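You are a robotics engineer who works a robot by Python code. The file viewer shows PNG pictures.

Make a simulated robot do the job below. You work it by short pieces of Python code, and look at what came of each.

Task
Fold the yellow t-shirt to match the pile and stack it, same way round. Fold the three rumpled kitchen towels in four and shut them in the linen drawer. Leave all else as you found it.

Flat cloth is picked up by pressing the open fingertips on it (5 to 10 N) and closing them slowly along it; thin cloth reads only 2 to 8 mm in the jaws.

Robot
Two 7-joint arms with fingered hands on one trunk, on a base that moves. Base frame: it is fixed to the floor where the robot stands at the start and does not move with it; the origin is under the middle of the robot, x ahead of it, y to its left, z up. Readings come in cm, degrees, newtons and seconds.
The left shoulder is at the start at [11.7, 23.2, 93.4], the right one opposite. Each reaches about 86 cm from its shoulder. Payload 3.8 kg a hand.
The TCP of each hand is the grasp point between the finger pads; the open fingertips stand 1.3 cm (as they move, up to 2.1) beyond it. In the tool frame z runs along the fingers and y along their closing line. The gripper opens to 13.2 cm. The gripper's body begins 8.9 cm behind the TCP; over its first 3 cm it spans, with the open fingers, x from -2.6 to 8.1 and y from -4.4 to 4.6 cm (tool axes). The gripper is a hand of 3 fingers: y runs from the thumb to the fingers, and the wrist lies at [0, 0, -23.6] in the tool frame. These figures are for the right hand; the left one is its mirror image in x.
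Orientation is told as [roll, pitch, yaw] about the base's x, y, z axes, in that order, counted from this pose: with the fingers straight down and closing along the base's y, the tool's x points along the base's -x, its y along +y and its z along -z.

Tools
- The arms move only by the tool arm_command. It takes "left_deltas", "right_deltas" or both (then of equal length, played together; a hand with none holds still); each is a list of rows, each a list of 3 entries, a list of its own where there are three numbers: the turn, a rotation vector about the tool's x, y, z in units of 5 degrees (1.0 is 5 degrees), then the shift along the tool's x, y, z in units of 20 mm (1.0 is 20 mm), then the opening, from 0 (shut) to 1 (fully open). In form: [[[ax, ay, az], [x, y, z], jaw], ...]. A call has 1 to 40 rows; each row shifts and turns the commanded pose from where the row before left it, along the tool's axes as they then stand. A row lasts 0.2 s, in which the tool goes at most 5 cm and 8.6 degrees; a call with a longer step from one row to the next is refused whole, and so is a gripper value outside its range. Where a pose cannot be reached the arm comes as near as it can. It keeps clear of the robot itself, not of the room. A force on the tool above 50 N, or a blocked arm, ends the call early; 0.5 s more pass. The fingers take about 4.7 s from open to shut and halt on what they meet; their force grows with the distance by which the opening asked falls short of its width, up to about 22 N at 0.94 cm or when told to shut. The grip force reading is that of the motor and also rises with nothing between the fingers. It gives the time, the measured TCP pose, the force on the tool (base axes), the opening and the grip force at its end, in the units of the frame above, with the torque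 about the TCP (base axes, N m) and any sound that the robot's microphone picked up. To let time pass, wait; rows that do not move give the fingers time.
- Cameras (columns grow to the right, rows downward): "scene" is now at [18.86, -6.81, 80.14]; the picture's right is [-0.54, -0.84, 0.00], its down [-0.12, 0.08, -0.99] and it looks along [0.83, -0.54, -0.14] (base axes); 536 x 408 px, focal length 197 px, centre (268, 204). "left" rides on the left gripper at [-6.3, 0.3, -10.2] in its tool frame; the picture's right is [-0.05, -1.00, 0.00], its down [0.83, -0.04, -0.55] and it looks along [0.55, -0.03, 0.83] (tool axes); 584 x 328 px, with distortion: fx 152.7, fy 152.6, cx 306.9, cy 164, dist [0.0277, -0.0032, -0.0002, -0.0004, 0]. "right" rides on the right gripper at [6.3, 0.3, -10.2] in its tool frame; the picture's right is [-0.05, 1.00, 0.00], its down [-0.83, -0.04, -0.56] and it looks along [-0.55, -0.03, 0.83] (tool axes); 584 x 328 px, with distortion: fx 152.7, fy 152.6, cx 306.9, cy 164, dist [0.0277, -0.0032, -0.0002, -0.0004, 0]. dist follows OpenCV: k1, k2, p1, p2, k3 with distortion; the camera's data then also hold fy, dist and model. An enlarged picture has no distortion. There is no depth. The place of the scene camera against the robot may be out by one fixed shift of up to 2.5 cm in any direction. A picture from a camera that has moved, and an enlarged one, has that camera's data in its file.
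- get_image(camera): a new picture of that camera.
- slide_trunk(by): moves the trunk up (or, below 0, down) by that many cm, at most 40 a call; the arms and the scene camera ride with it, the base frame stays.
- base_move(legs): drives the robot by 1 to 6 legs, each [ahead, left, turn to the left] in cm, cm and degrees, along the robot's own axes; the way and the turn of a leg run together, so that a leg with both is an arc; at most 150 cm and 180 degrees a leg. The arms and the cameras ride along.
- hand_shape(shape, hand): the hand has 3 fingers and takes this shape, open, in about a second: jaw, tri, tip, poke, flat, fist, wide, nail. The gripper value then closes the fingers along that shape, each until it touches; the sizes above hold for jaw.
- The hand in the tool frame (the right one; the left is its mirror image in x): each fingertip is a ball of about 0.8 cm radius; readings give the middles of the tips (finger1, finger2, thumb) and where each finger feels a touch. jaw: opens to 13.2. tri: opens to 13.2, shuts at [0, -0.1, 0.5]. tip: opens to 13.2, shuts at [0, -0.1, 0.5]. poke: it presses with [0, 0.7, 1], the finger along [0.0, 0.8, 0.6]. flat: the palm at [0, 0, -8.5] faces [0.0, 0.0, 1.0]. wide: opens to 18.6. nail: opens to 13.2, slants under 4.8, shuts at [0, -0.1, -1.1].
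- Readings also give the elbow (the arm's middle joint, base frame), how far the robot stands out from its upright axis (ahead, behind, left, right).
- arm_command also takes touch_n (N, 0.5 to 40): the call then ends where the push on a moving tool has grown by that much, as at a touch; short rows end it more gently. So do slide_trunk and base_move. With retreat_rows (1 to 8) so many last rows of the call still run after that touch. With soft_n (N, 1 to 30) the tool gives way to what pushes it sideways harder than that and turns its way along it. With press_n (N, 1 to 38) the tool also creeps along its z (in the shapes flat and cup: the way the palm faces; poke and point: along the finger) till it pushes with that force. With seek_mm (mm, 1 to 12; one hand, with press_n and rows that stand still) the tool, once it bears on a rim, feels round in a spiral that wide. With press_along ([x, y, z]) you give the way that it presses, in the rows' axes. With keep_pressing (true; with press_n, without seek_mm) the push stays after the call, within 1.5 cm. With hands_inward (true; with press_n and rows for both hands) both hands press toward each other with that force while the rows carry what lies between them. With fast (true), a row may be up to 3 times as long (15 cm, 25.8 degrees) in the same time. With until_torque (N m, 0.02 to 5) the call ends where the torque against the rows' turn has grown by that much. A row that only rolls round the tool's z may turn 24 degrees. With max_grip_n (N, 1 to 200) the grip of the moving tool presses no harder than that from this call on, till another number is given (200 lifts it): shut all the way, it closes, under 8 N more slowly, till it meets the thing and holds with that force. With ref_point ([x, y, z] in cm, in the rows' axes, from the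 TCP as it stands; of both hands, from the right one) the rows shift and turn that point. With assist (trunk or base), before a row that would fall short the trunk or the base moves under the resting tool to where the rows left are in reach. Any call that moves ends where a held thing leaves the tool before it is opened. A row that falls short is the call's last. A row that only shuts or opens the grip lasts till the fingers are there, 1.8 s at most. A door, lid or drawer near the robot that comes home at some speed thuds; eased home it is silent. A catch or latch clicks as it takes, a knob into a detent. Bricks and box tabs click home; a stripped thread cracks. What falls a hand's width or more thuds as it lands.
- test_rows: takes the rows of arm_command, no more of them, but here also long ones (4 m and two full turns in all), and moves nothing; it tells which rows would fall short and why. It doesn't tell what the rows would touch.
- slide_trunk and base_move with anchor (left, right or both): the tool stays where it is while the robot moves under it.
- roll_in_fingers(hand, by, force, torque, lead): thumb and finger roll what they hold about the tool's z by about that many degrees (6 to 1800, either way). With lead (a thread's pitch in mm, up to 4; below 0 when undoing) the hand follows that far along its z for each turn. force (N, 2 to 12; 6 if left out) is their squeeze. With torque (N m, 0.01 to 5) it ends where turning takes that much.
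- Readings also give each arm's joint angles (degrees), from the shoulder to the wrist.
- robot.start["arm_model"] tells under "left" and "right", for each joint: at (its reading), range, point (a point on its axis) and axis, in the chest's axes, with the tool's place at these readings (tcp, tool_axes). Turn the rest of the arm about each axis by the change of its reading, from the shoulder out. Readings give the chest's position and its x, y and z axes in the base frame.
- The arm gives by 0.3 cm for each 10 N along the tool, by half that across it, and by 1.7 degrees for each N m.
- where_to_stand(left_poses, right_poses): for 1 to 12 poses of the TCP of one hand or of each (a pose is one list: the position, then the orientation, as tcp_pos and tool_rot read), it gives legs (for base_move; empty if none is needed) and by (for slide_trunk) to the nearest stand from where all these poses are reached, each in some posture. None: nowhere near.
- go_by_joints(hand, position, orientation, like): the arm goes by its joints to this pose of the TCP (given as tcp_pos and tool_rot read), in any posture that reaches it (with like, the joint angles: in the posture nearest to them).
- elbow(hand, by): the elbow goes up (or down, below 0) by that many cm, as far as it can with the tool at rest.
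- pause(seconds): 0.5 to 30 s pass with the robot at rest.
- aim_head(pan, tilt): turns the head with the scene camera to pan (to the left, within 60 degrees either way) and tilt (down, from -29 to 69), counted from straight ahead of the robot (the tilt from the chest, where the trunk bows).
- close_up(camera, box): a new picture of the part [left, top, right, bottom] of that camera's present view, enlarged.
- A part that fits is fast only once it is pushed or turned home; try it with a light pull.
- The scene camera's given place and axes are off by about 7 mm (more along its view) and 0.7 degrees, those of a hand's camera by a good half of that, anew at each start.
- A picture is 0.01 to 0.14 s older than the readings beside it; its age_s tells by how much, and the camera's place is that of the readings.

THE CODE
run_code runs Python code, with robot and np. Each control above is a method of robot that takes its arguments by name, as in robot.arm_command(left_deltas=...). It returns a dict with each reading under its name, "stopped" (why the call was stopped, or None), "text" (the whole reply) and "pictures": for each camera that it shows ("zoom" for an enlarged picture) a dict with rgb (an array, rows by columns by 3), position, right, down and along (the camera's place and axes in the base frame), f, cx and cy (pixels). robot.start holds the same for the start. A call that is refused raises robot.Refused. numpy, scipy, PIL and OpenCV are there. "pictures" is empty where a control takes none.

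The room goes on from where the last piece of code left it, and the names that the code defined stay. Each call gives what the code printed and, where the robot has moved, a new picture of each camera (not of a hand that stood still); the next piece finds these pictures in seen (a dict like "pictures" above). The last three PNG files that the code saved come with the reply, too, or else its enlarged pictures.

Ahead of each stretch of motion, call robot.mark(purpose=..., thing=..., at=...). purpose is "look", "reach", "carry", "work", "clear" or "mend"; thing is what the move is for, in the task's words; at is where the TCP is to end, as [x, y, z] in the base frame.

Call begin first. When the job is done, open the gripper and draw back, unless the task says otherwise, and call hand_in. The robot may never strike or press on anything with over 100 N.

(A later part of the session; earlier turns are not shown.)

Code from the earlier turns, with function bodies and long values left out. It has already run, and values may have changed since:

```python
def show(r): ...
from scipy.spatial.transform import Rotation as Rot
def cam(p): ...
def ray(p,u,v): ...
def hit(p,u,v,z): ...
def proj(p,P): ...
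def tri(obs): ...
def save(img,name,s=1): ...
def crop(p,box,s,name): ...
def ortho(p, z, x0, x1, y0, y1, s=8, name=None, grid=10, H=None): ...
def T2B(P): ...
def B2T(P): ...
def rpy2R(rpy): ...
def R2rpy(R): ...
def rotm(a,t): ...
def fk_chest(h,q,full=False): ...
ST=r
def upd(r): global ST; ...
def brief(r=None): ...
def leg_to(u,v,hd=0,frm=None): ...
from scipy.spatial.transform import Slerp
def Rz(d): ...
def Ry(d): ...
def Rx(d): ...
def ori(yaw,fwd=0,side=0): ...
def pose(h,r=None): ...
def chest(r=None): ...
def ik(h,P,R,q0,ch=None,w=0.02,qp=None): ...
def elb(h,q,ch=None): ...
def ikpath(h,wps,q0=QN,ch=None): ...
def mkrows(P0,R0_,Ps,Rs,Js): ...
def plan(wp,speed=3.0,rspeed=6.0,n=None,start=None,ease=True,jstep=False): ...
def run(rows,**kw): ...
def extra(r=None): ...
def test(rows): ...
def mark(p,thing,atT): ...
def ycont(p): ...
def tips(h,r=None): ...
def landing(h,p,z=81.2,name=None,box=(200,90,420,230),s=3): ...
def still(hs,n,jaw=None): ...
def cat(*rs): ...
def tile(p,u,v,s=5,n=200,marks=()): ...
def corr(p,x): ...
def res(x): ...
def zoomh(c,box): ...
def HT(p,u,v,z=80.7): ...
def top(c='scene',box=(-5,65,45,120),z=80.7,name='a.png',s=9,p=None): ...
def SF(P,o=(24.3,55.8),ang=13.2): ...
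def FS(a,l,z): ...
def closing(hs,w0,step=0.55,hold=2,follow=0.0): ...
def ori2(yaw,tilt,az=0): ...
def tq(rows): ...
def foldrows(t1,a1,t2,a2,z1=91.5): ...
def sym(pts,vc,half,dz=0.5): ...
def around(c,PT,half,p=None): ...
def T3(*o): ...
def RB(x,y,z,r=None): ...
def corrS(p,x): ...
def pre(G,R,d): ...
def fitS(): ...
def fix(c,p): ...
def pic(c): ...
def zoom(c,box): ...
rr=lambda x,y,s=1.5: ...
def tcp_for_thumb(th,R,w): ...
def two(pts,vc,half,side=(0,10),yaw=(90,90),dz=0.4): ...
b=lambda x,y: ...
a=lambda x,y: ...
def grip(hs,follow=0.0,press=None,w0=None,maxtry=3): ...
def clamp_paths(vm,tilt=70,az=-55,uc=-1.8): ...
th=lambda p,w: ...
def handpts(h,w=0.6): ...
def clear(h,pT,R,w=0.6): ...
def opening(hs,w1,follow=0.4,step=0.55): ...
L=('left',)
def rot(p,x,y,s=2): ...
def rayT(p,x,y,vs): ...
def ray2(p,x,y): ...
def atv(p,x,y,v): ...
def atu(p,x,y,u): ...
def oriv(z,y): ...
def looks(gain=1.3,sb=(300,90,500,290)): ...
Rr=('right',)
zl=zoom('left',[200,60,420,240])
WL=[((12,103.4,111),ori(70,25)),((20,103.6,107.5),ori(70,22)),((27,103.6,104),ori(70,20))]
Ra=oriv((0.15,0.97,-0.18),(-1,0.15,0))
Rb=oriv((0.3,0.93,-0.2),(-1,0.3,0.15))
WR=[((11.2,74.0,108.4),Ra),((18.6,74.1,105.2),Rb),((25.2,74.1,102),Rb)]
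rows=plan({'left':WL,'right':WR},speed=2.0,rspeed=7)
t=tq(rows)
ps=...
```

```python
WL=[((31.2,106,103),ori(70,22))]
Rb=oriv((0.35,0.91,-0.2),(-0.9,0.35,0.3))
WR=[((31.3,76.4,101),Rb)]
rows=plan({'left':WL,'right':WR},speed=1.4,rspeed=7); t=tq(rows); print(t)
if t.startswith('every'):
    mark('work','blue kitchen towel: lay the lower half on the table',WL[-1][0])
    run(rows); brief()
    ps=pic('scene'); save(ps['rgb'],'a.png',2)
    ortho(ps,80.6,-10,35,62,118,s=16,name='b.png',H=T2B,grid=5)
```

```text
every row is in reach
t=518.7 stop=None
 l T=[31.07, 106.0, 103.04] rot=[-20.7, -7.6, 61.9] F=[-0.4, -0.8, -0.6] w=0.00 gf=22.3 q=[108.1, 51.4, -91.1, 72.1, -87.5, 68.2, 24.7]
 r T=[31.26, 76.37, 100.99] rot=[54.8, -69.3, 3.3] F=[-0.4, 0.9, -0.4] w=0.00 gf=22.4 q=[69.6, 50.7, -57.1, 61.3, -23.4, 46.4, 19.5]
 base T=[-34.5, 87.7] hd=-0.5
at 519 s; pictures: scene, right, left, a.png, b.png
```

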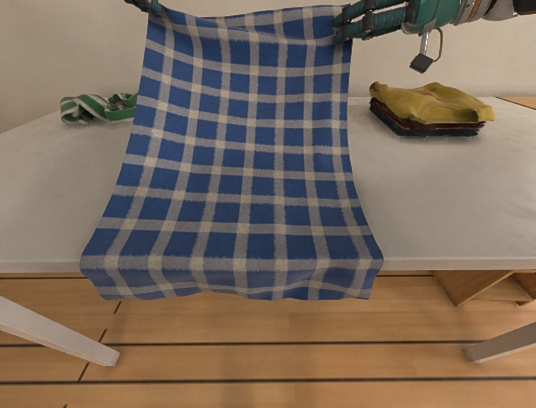

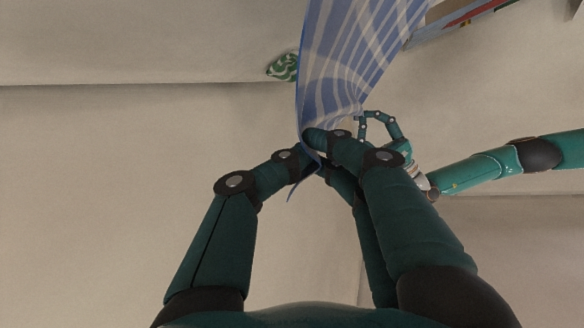

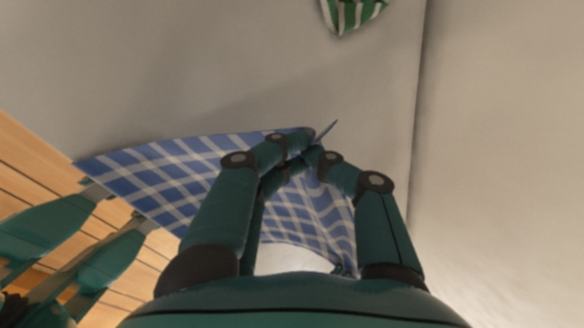

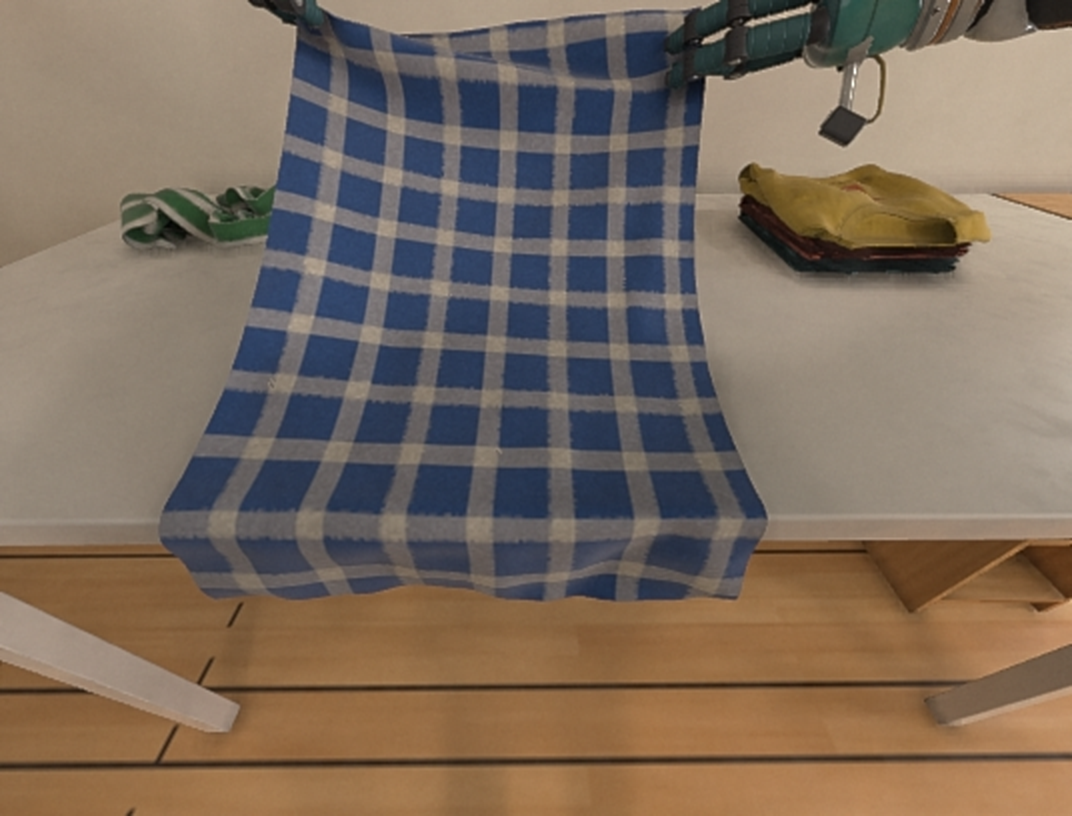

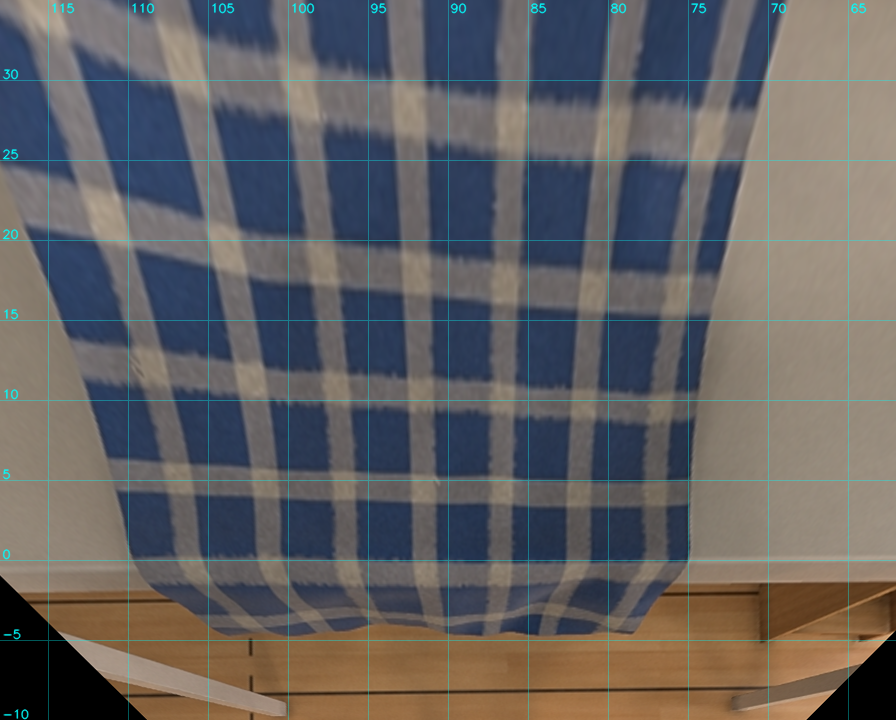

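```python
WL=[((34.6,106.3,102.6),ori(70,26))]
Rb=oriv((0.45,0.87,-0.2),(-0.8,0.45,0.35))
WR=[((34.9,76.7,100.6),Rb)]
rows=plan({'left':WL,'right':WR},speed=1.4,rspeed=7); t=tq(rows); print(t)
if t.startswith('every'):
    mark('work','blue kitchen towel: lay the lower half on the table',WL[-1][0])
    run(rows); brief()
    ps=pic('scene'); save(ps['rgb'],'a.png',2)
    ortho(ps,80.6,-10,35,62,118,s=16,name='b.png',H=T2B,grid=5)
    zr=zoom('right',[200,60,420,240]); save(np.clip(zr['rgb']*1.3,0,255).astype(np.uint8),'c.png',2)
```

```text
every row is in reach
t=521.5 stop=None
 l T=[34.67, 106.33, 102.59] rot=[-24.6, -8.3, 62.8] F=[-0.5, -0.7, -0.6] w=0.00 gf=21.9 q=[106.3, 48.2, -90.7, 64.7, -89.5, 64.2, 21.9]
 r T=[34.89, 76.68, 100.62] rot=[60.2, -66.5, -9.1] F=[-0.6, 0.6, -0.2] w=0.00 gf=22.3 q=[71.3, 47.3, -58.0, 56.9, -23.2, 40.5, 23.4]
 base T=[-34.5, 87.7] hd=-0.5
at 522 s; pictures: scene, right, left, a.png, b.png, c.png
```

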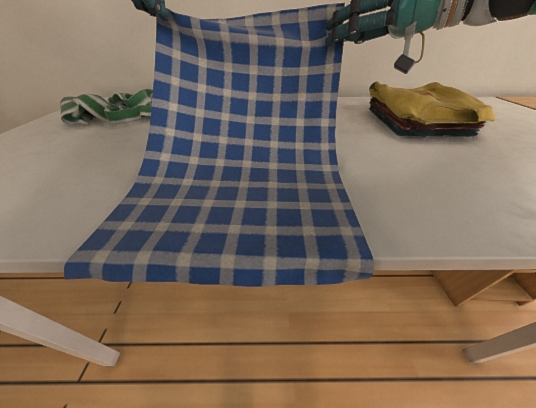

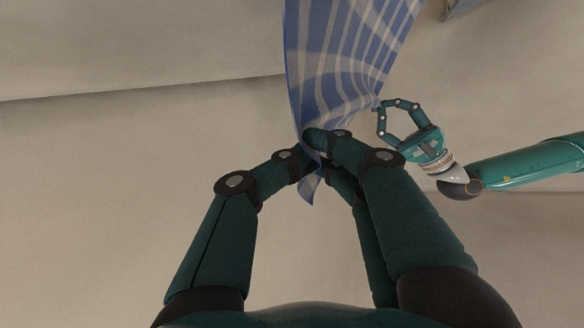

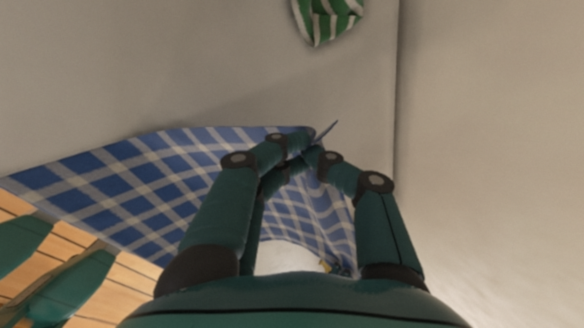

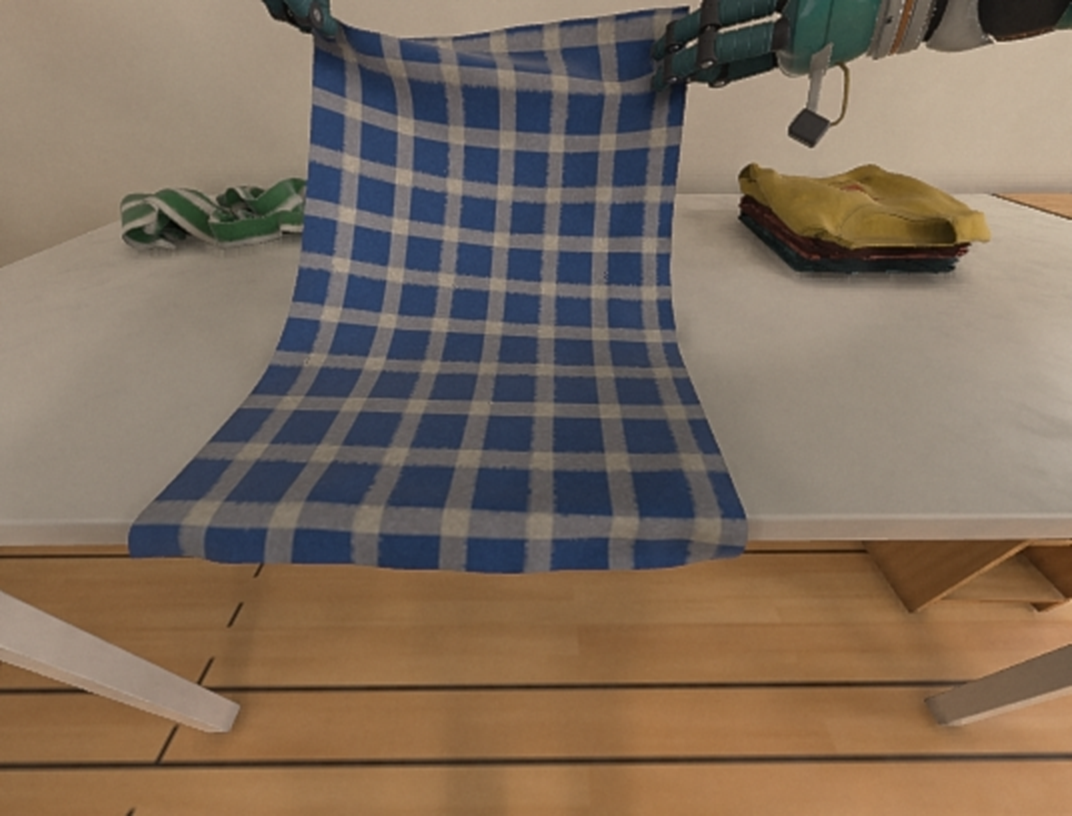

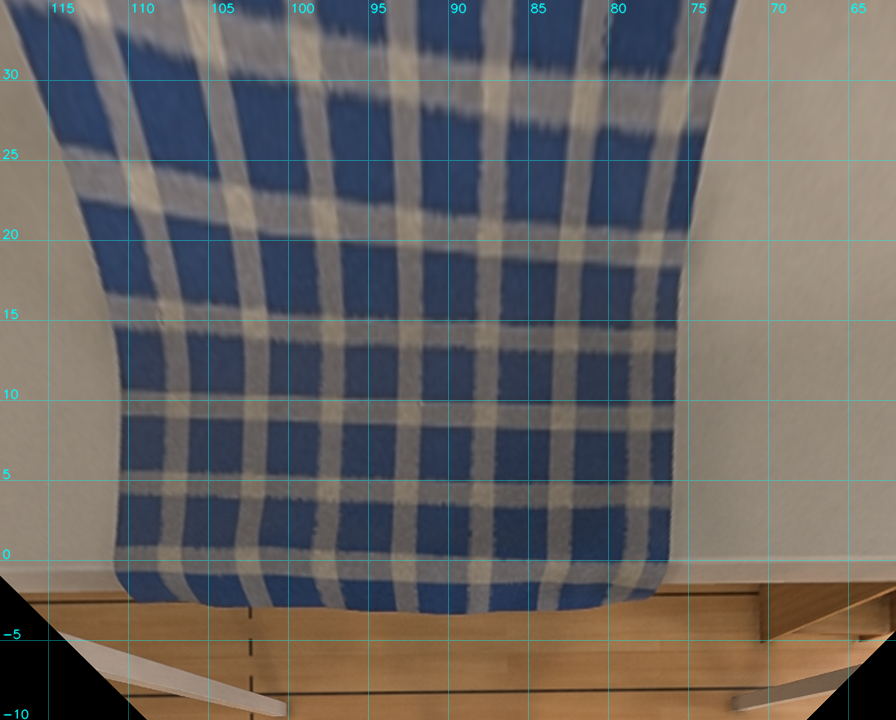

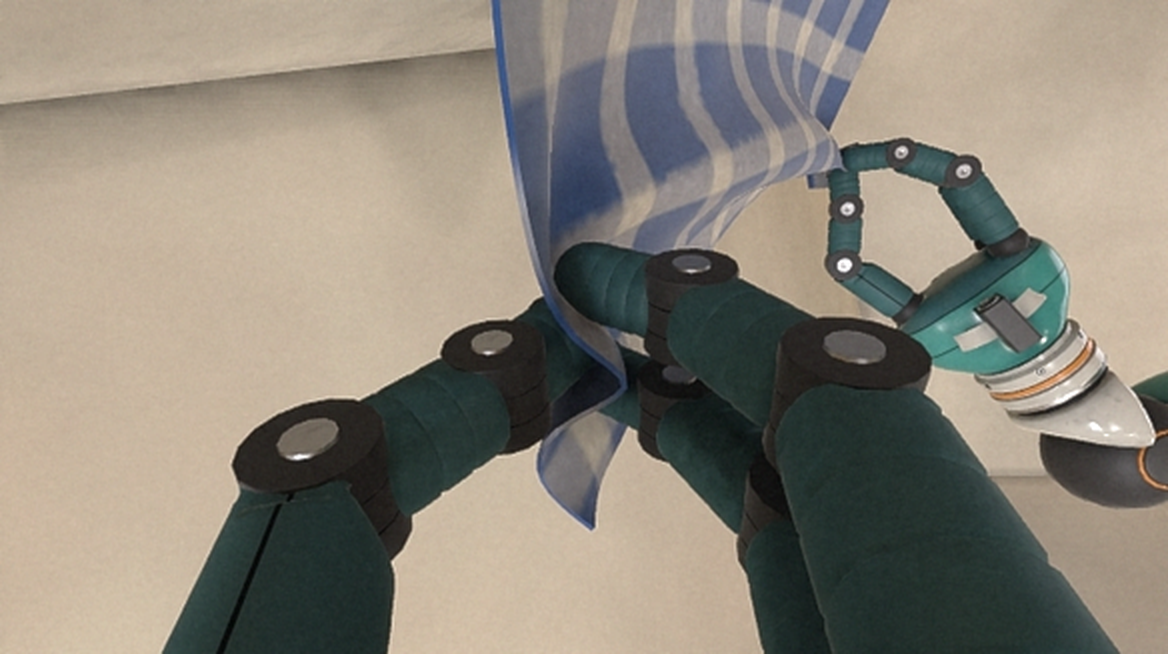

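```python
mark('work','blue kitchen towel: first fold',(1.5,108.4,83))
upd(robot.base_move(legs=[leg_to(-40.3,89.6,hd=-0.5)])); brief()
Rr0=pose('right')[1]; Rr1=oriv((0,0.62,-0.78),(-0.25,-0.76,-0.6))
sl=Slerp([0,1],Rot.from_matrix([Rr0,Rr1]))
WL=[((23,108.3,100.2),ori(72,28,-3)),((12.5,108.4,96.8),ori(75,34,-8)),((4.5,108.4,88.5),ori(78,40,-12)),((1.6,108.4,83.4),ori(80,42,-14))]
WR=[((23.3,78.8,98.6),sl(0.2).as_matrix()),((13.3,78.8,95.6),sl(0.55).as_matrix()),((5.8,78.8,88),sl(0.87).as_matrix()),((3.0,78.8,83.6),Rr1)]
rows=plan({'left':WL,'right':WR},speed=2.0,rspeed=7); t=tq(rows); print(t,clear('left',*WL[-1]),clear('right',*WR[-1]))
if t.startswith('every'):
    run(rows); brief()
    ps=pic('scene'); save(ps['rgb'],'a.png',2)
    ortho(ps,80.9,-10,35,62,118,s=16,name='b.png',H=T2B,grid=5)
    zl=zoom('left',[180,40,440,260]); save(np.clip(zl['rgb']*1.3,0,255).astype(np.uint8),'c.png',2)
```

```text
t=523.8 stop=None
 l T=[28.79, 108.15, 102.56] rot=[-24.5, -8.3, 62.8] F=[-0.3, -0.9, -0.7] w=0.00 gf=21.3 q=[106.4, 48.2, -90.7, 64.7, -89.4, 64.3, 21.9]
 r T=[29.03, 78.53, 100.51] rot=[60.2, -66.5, -9.1] F=[-0.4, 0.8, -0.5] w=0.00 gf=22.1 q=[71.3, 47.3, -57.9, 56.9, -23.2, 40.4, 23.4]
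 base T=[-40.8, 89.8] hd=-0.1
every row is in reach {'table': 1.0} {'table': 1.2}
t=528.4 stop=None
 l T=[1.62, 108.42, 83.53] rot=[-44.0, 5.8, 68.4] F=[0.0, -0.3, -0.2] w=0.00 gf=21.9 q=[28.9, 63.5, -47.1, 134.9, -163.5, 62.9, 67.6]
 r T=[2.93, 78.77, 83.7] rot=[-37.5, -8.9, 159.5] F=[-0.2, 0.9, 0.4] w=0.00 gf=22.3 q=[62.8, 62.3, -68.0, 102.9, -76.6, 47.3, -36.0]
 base T=[-40.8, 89.8] hd=-0.1
at 529 s; pictures: scene, right, left, a.png, b.png, c.png
```

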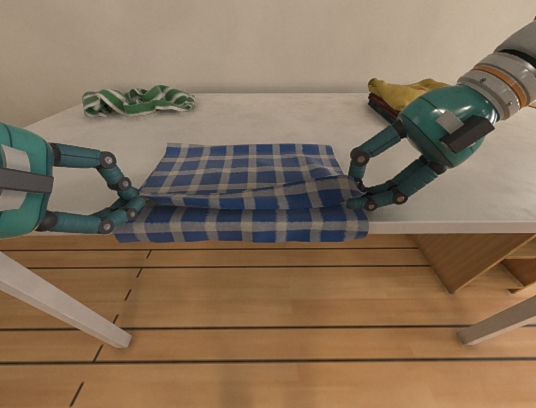

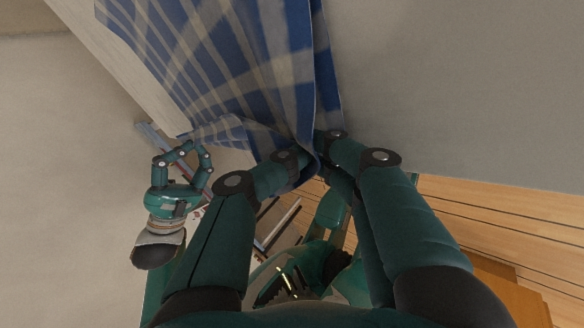

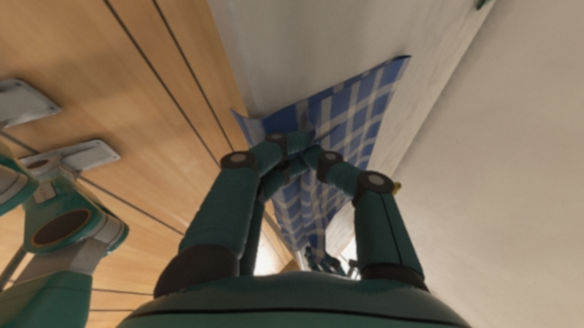

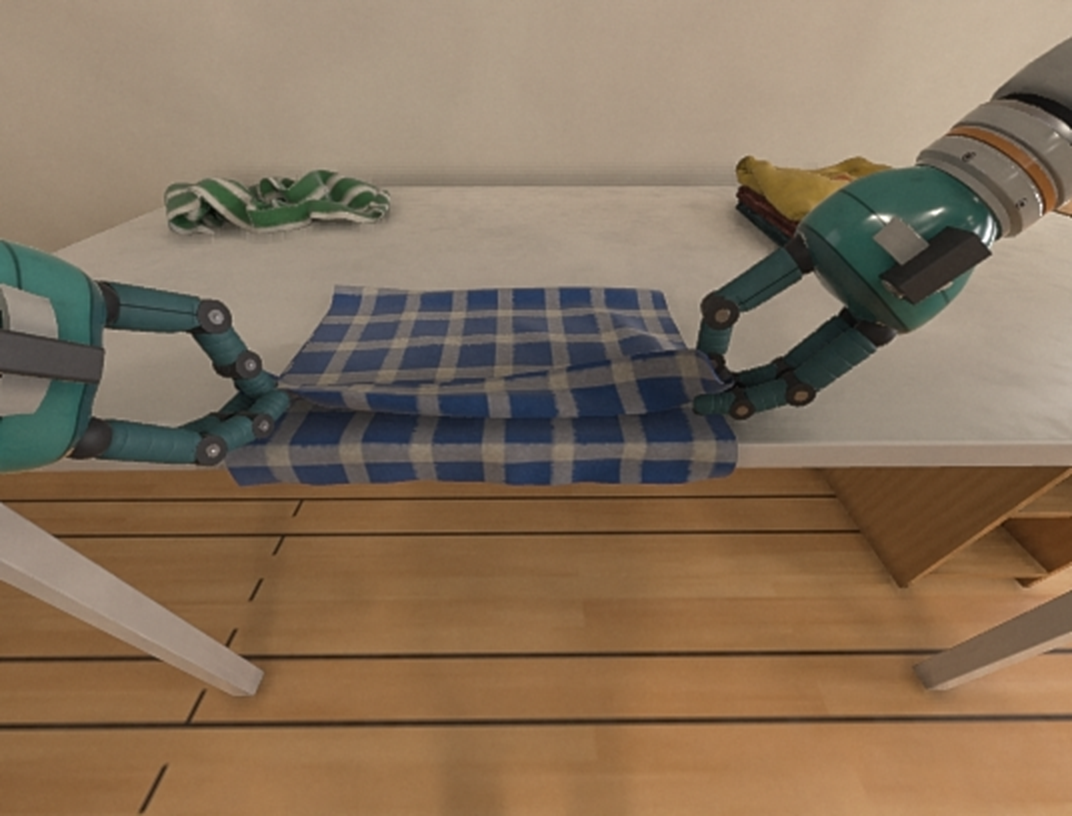

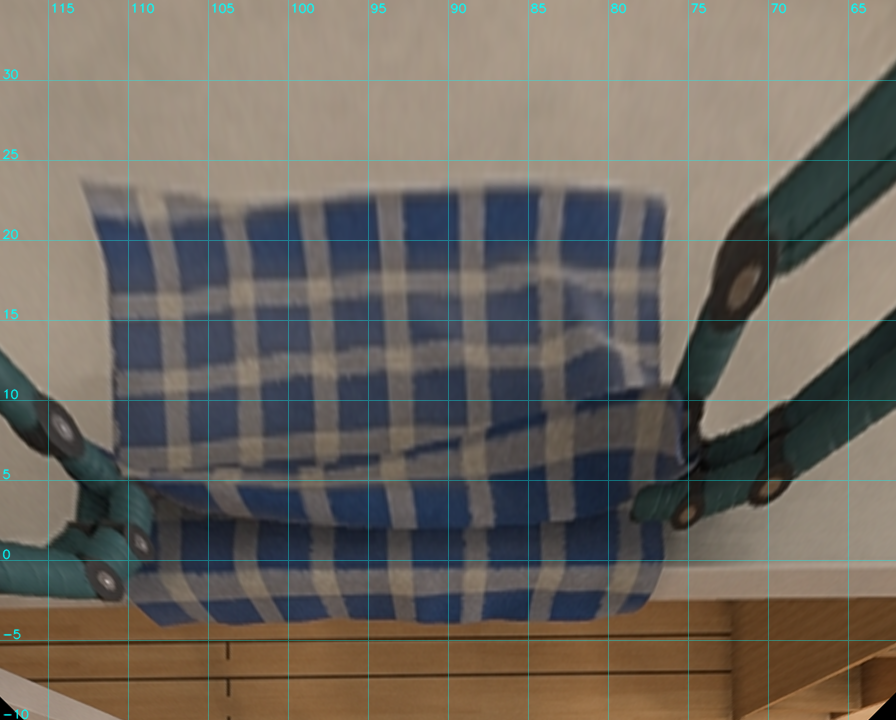

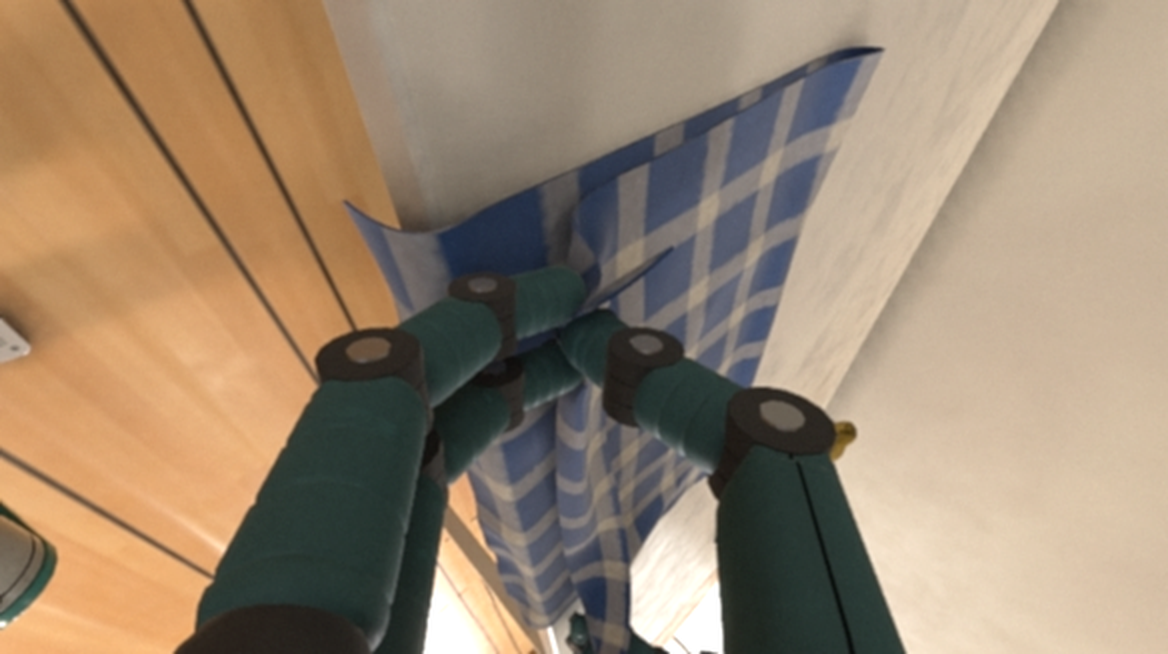

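```python
Rr2=oriv((-0.42,0.62,-0.66),(0.42,-0.5,-0.75))
rows=plan({'right':[((2.6,78.8,84.2),Rr2)],'left':[((1.6,108.4,83.4),ori(88,44,-12))]},speed=1.0,rspeed=7); t=tq(rows); print(t,clear('right',(2.6,78.8,84.2),Rr2))
if t.startswith('every'):
    mark('work','blue kitchen towel: first fold',(2.6,78.8,84.2))
    run(rows); brief()
    zs=zoom('scene',[90,120,410,270]); save(np.clip(zs['rgb']*1.3,0,255).astype(np.uint8),'a.png',2)
    zr=zoom('right',[160,40,420,260]); save(np.clip(zr['rgb']*1.3,0,255).astype(np.uint8),'b.png',2)
    zl=zoom('left',[180,40,440,300]); save(np.clip(zl['rgb']*1.3,0,255).astype(np.uint8),'c.png',2)
```

```text
every row is in reach {'table': 1.8}
t=531.4 stop=None
 l T=[1.55, 108.64, 83.31] rot=[-44.6, 9.0, 73.5] F=[-0.2, -0.6, -0.5] w=0.00 gf=21.8 q=[12.2, 43.9, -25.2, 134.6, -164.1, 70.6, 48.3]
 r T=[2.6, 78.85, 84.2] rot=[-48.5, 2.9, -152.5] F=[-0.2, 0.5, -0.1] w=0.00 gf=22.4 q=[64.3, 47.7, -60.8, 74.6, -58.8, 80.2, -99.6]
 base T=[-40.8, 89.8] hd=-0.1
at 532 s; pictures: scene, right, left, a.png, b.png, c.png
```

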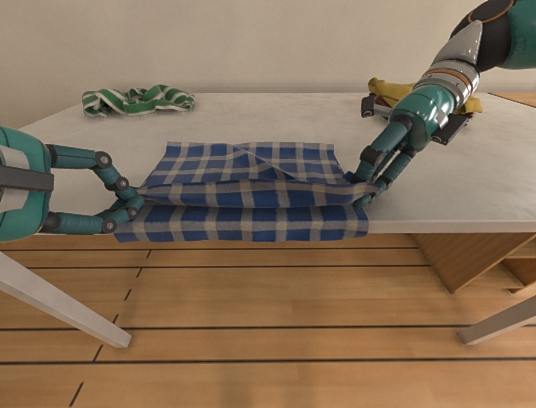

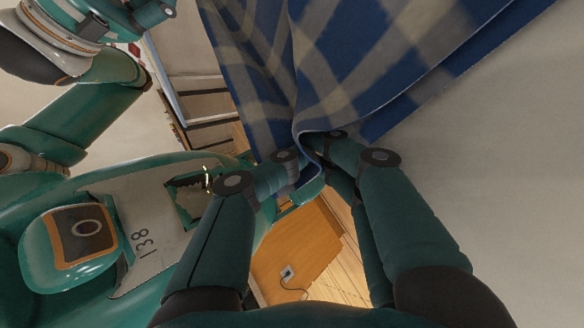

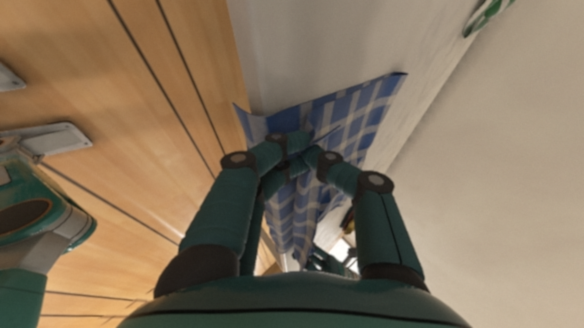

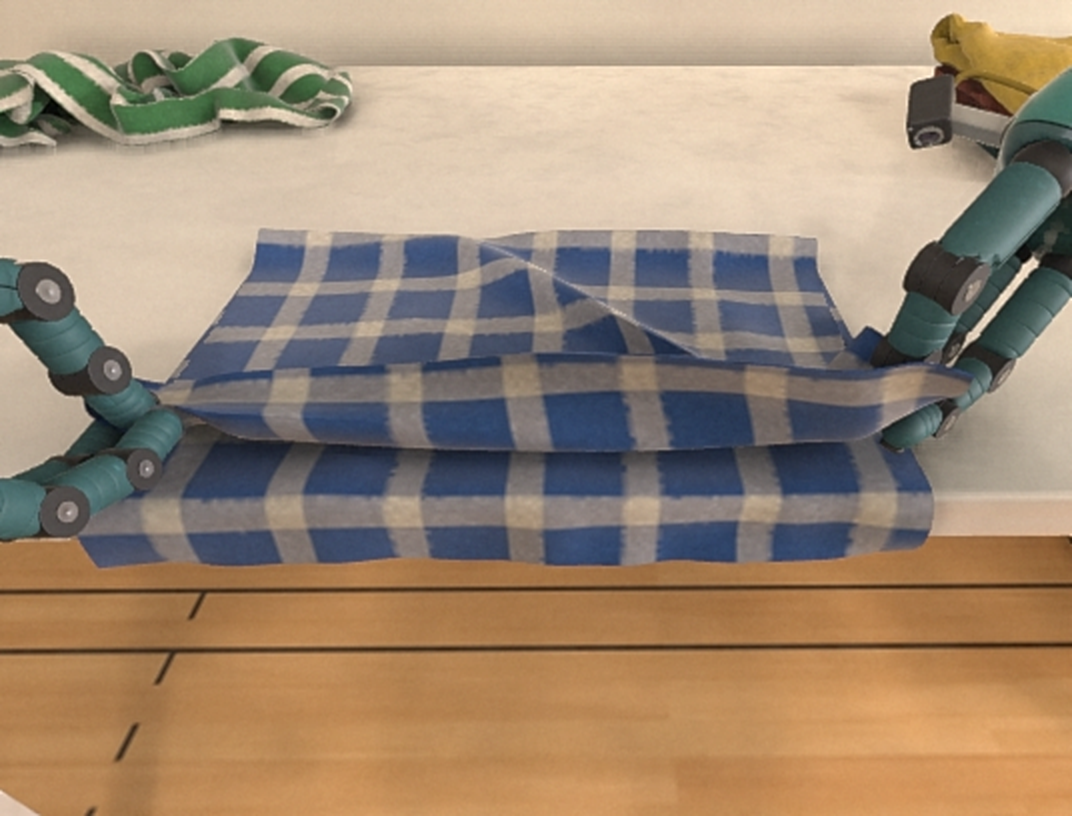

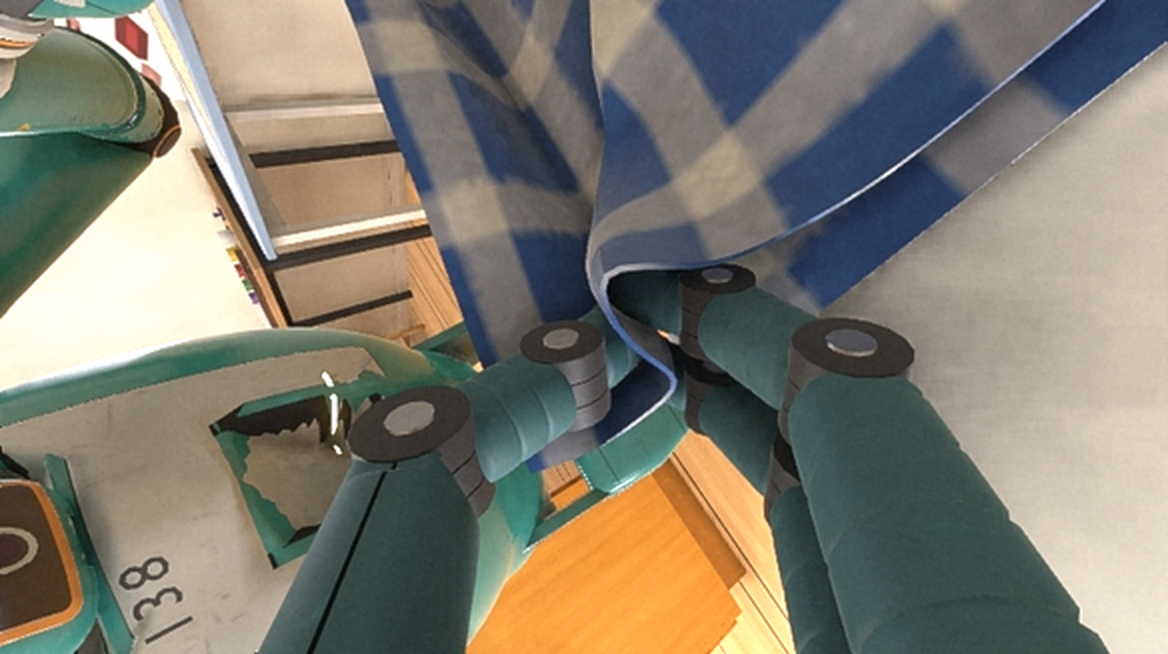

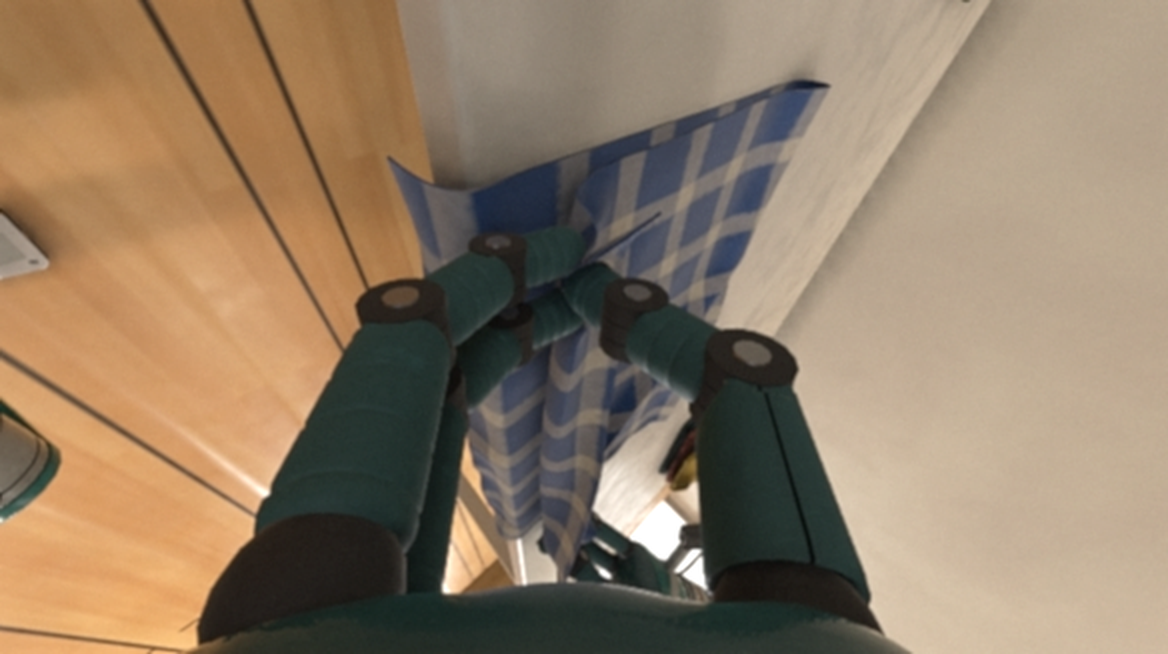

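```python
mark('clear','blue kitchen towel',(-5,113,86))
run(opening(L,4.4,follow=0.1))
rows=plan({'left':[((-1.5,110.5,84.2),ori(92,40,-16),4.6),((-5,113.5,87),ori(110,28,-24),4.6)]},speed=1.5,rspeed=6); t=tq(rows); print(t)
zs=zoom('scene',[90,120,410,270]); save(np.clip(zs['rgb']*1.3,0,255).astype(np.uint8),'a.png',2)
zl=zoom('left',[180,40,440,300]); save(np.clip(zl['rgb']*1.3,0,255).astype(np.uint8),'c.png',2)
```

```text
every row is in reach
at 536 s; pictures: scene, left, a.png, c.png
```

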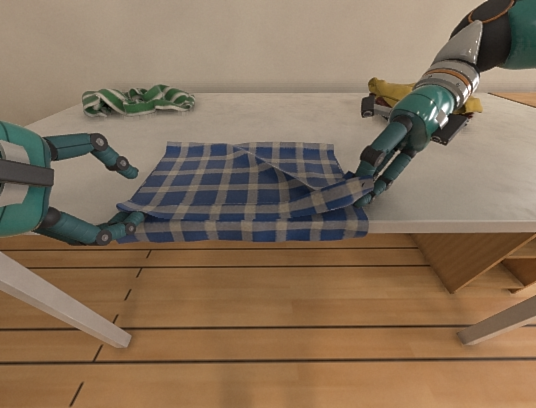

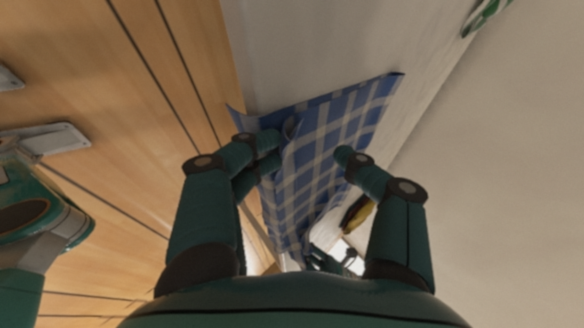

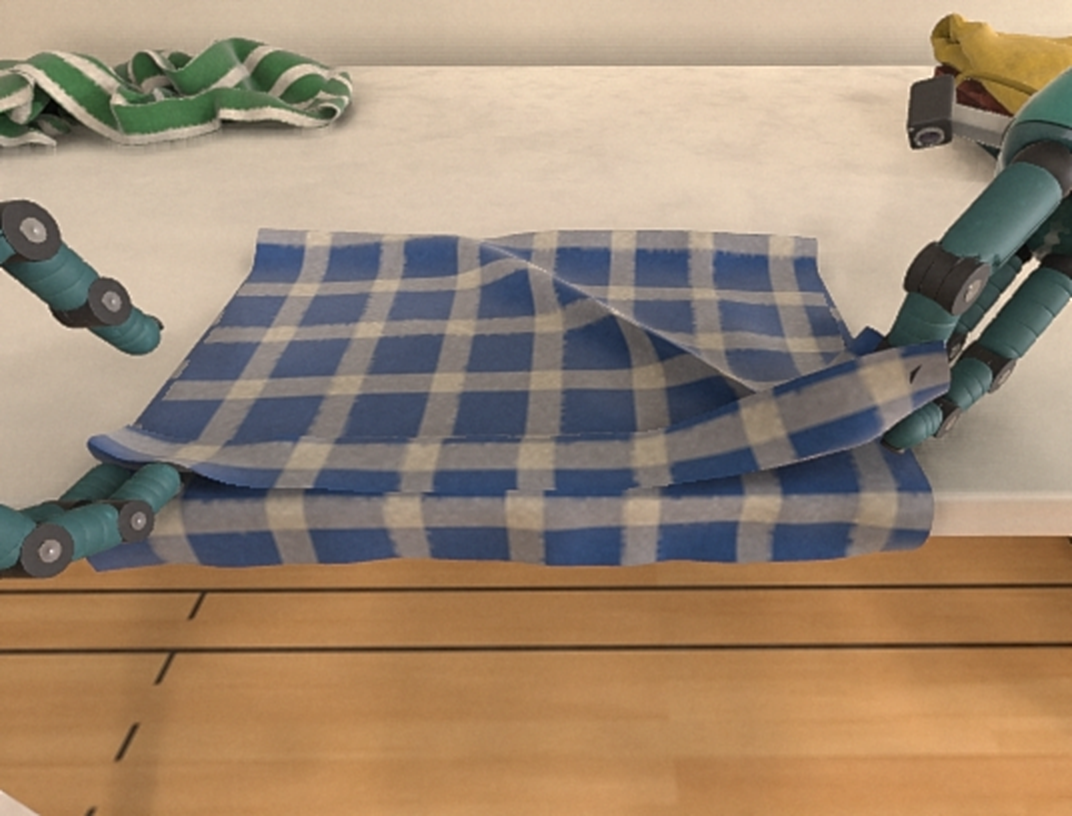

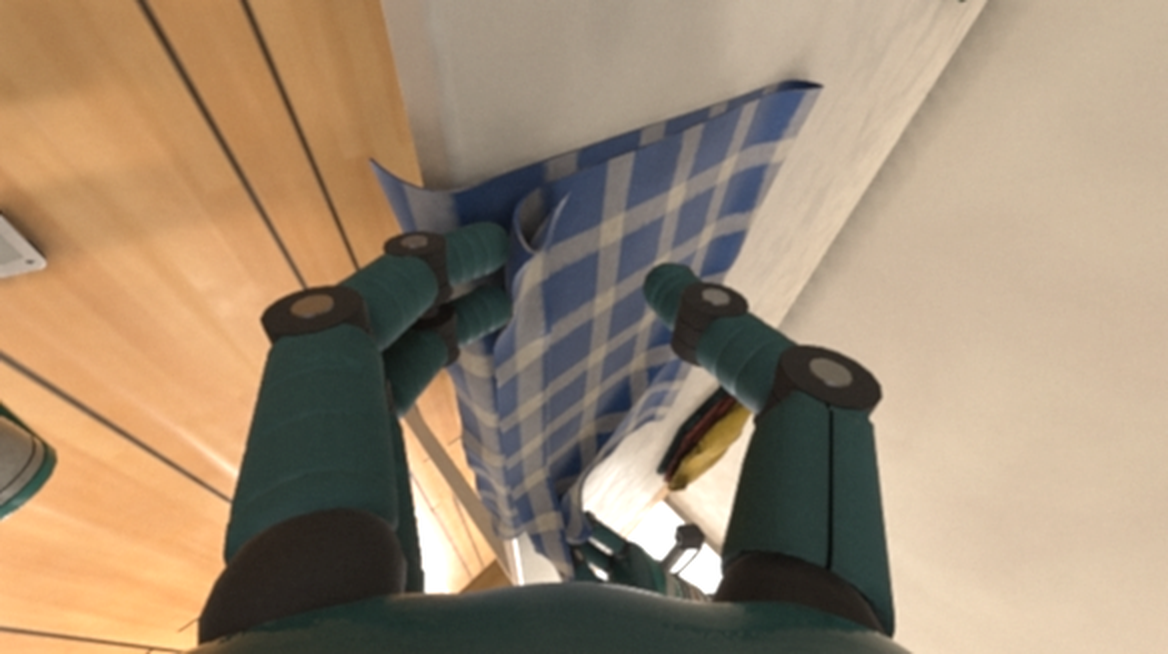

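```python
Rr3=oriv((-0.15,0.6,-0.78),(0.1,-0.78,-0.62))
rows=plan({'left':[((-2.5,109.8,83.6),ori(90,42,-14),4.6),((-7,112.5,86),ori(105,30,-22),4.6)],'right':[((2.6,78.7,83.6),Rr3),((2.6,78.6,83.2),Rr3)]},speed=1.4,rspeed=6); t=tq(rows); print(t,clear('right',(2.6,78.6,83.2),Rr3,3))
if t.startswith('every'):
    run(rows)
    mark('clear','blue kitchen towel',(1,73,85))
    run(opening(Rr,3.6,follow=0.25))
    zs=zoom('scene',[90,120,410,270]); save(np.clip(zs['rgb']*1.3,0,255).astype(np.uint8),'a.png',2)
    zr=zoom('right',[160,40,420,260]); save(np.clip(zr['rgb']*1.3,0,255).astype(np.uint8),'b.png',2); brief()
```

```text
every row is in reach {'table': 0.2}
t=540.0 stop=None
 l T=[-6.96, 112.5, 85.99] rot=[-25.1, 28.4, 89.5] F=[0.1, -0.3, -0.4] w=4.54 gf=0.1 q=[-2.2, 52.7, -4.1, 143.3, -131.4, 71.3, 59.1]
 r T=[2.53, 79.26, 83.73] rot=[-38.3, -3.1, -179.1] F=[-0.7, 0.8, 1.8] w=3.56 gf=0.1 q=[63.2, 57.3, -64.7, 95.3, -70.9, 59.1, -61.8]
 base T=[-40.8, 89.8] hd=-0.1
at 540 s; pictures: scene, right, left, a.png, b.png
```

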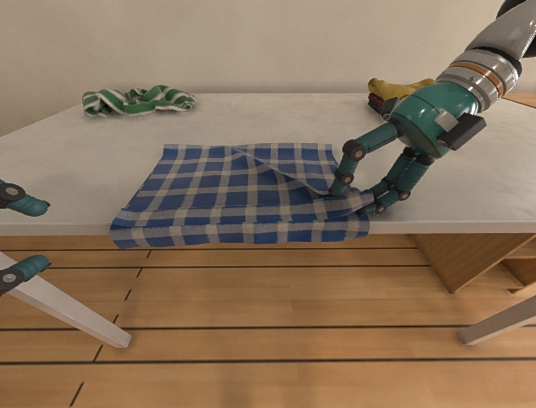

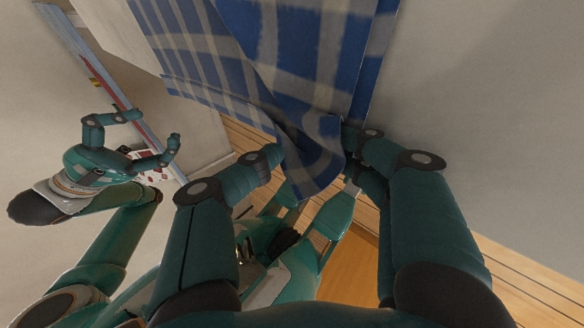

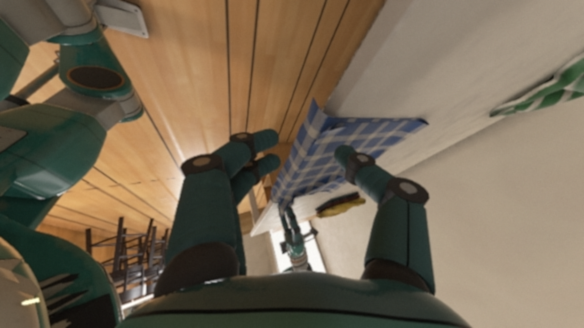

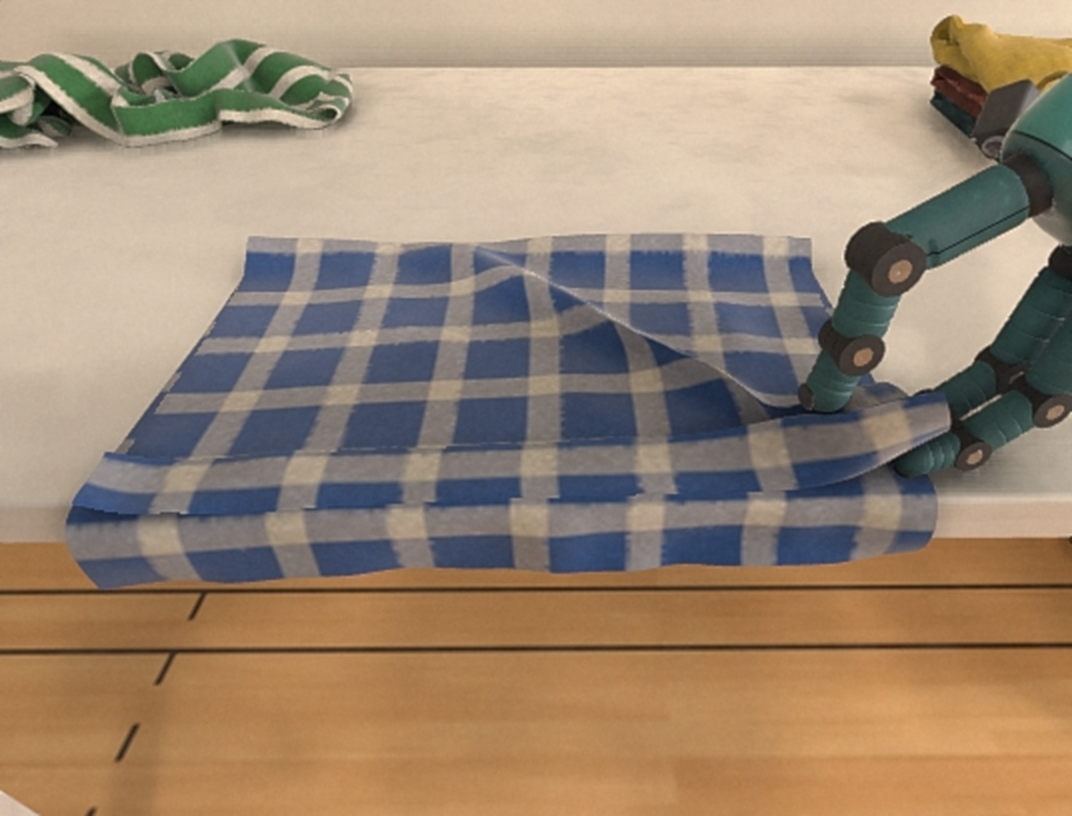

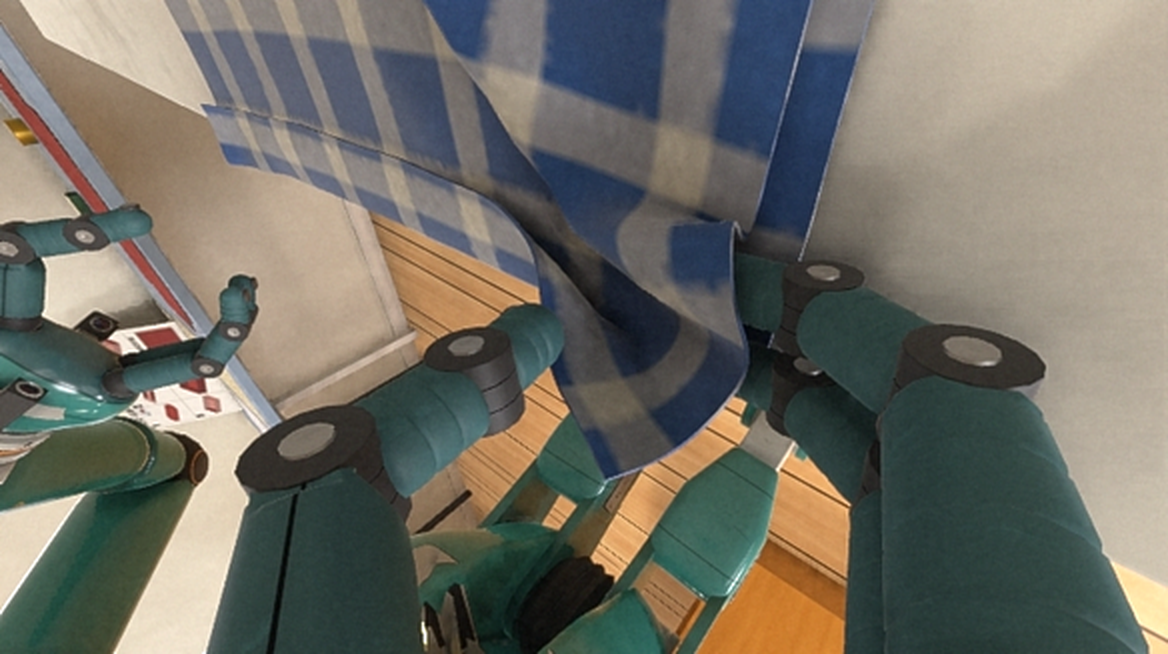

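```python
print(np.round([B2T(x) for x in tips('right')],1))
zs=zoom('scene',[90,120,410,270]); zr=zoom('right',[160,40,420,260])
print('corner B',T3((zs,943/2,393/2),(zr,607/2,480/2)),'corner A',T3((zs,106/2,453/2),(zr,202/2,105/2)))
R1=oriv((-0.1,0.3,-0.95),(0,-0.95,-0.3)); R2=oriv((0,0.05,-1),(0,-1,0))
P1=tcp_for_thumb((2.8,81.6,84.2),R1,5.5); P2=tcp_for_thumb((1.0,81,83.0),R2,6); P3=tcp_for_thumb((-3.5,81,82.2),R2,6)
print(np.round([P1,P2,P3],1))
rows=plan({'right':[(P1,R1,6),(P2,R2,6),(P3,R2,6)]},speed=0.9,rspeed=4); t=tq(rows); print(t,clear('right',P1,R1,5.5),clear('right',P2,R2,6))
if t.startswith('every'):
    mark('mend','blue kitchen towel: turn the hem forward',P3)
    run(rows); brief()
    zs=zoom('scene',[90,120,410,270]); save(np.clip(zs['rgb']*1.3,0,255).astype(np.uint8),'a.png',2)
    zr=zoom('right',[100,0,420,260]); save(np.clip(zr['rgb']*1.3,0,255).astype(np.uint8),'b.png',2)
```

```text
[[ 3.9 77.8 81.8]
 [ 1.5 77.4 81.9]
 [ 2.2 81.6 85.1]]
corner B (array([ 0.2, 77.9, 85.7]), [0.28, 0.28]) corner A (array([  1.4, 110.5,  81.8]), [0.4, 0.4])
[[ 2.8 78.  83.5]
 [ 1.  77.1 83.2]
 [-3.5 77.1 82.4]]
every row is in reach {'table': 0.7} {'table': 1.4}
t=543.8 stop=None
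 l T=[-6.99, 112.5, 86.05] rot=[-25.1, 28.4, 89.5] F=[0.2, -0.1, -0.5] w=4.54 gf=0.1 q=[-2.2, 52.8, -3.8, 143.6, -131.2, 71.4, 59.2]
 r T=[-3.51, 77.12, 82.38] rot=[-3.0, -0.3, 170.7] F=[-0.3, 0.2, 0.1] w=6.05 gf=0.0 q=[80.5, 54.4, -83.8, 117.7, -103.5, 72.4, -8.1]
 base T=[-40.8, 89.8] hd=-0.1
at 544 s; pictures: scene, right, a.png, b.png
```

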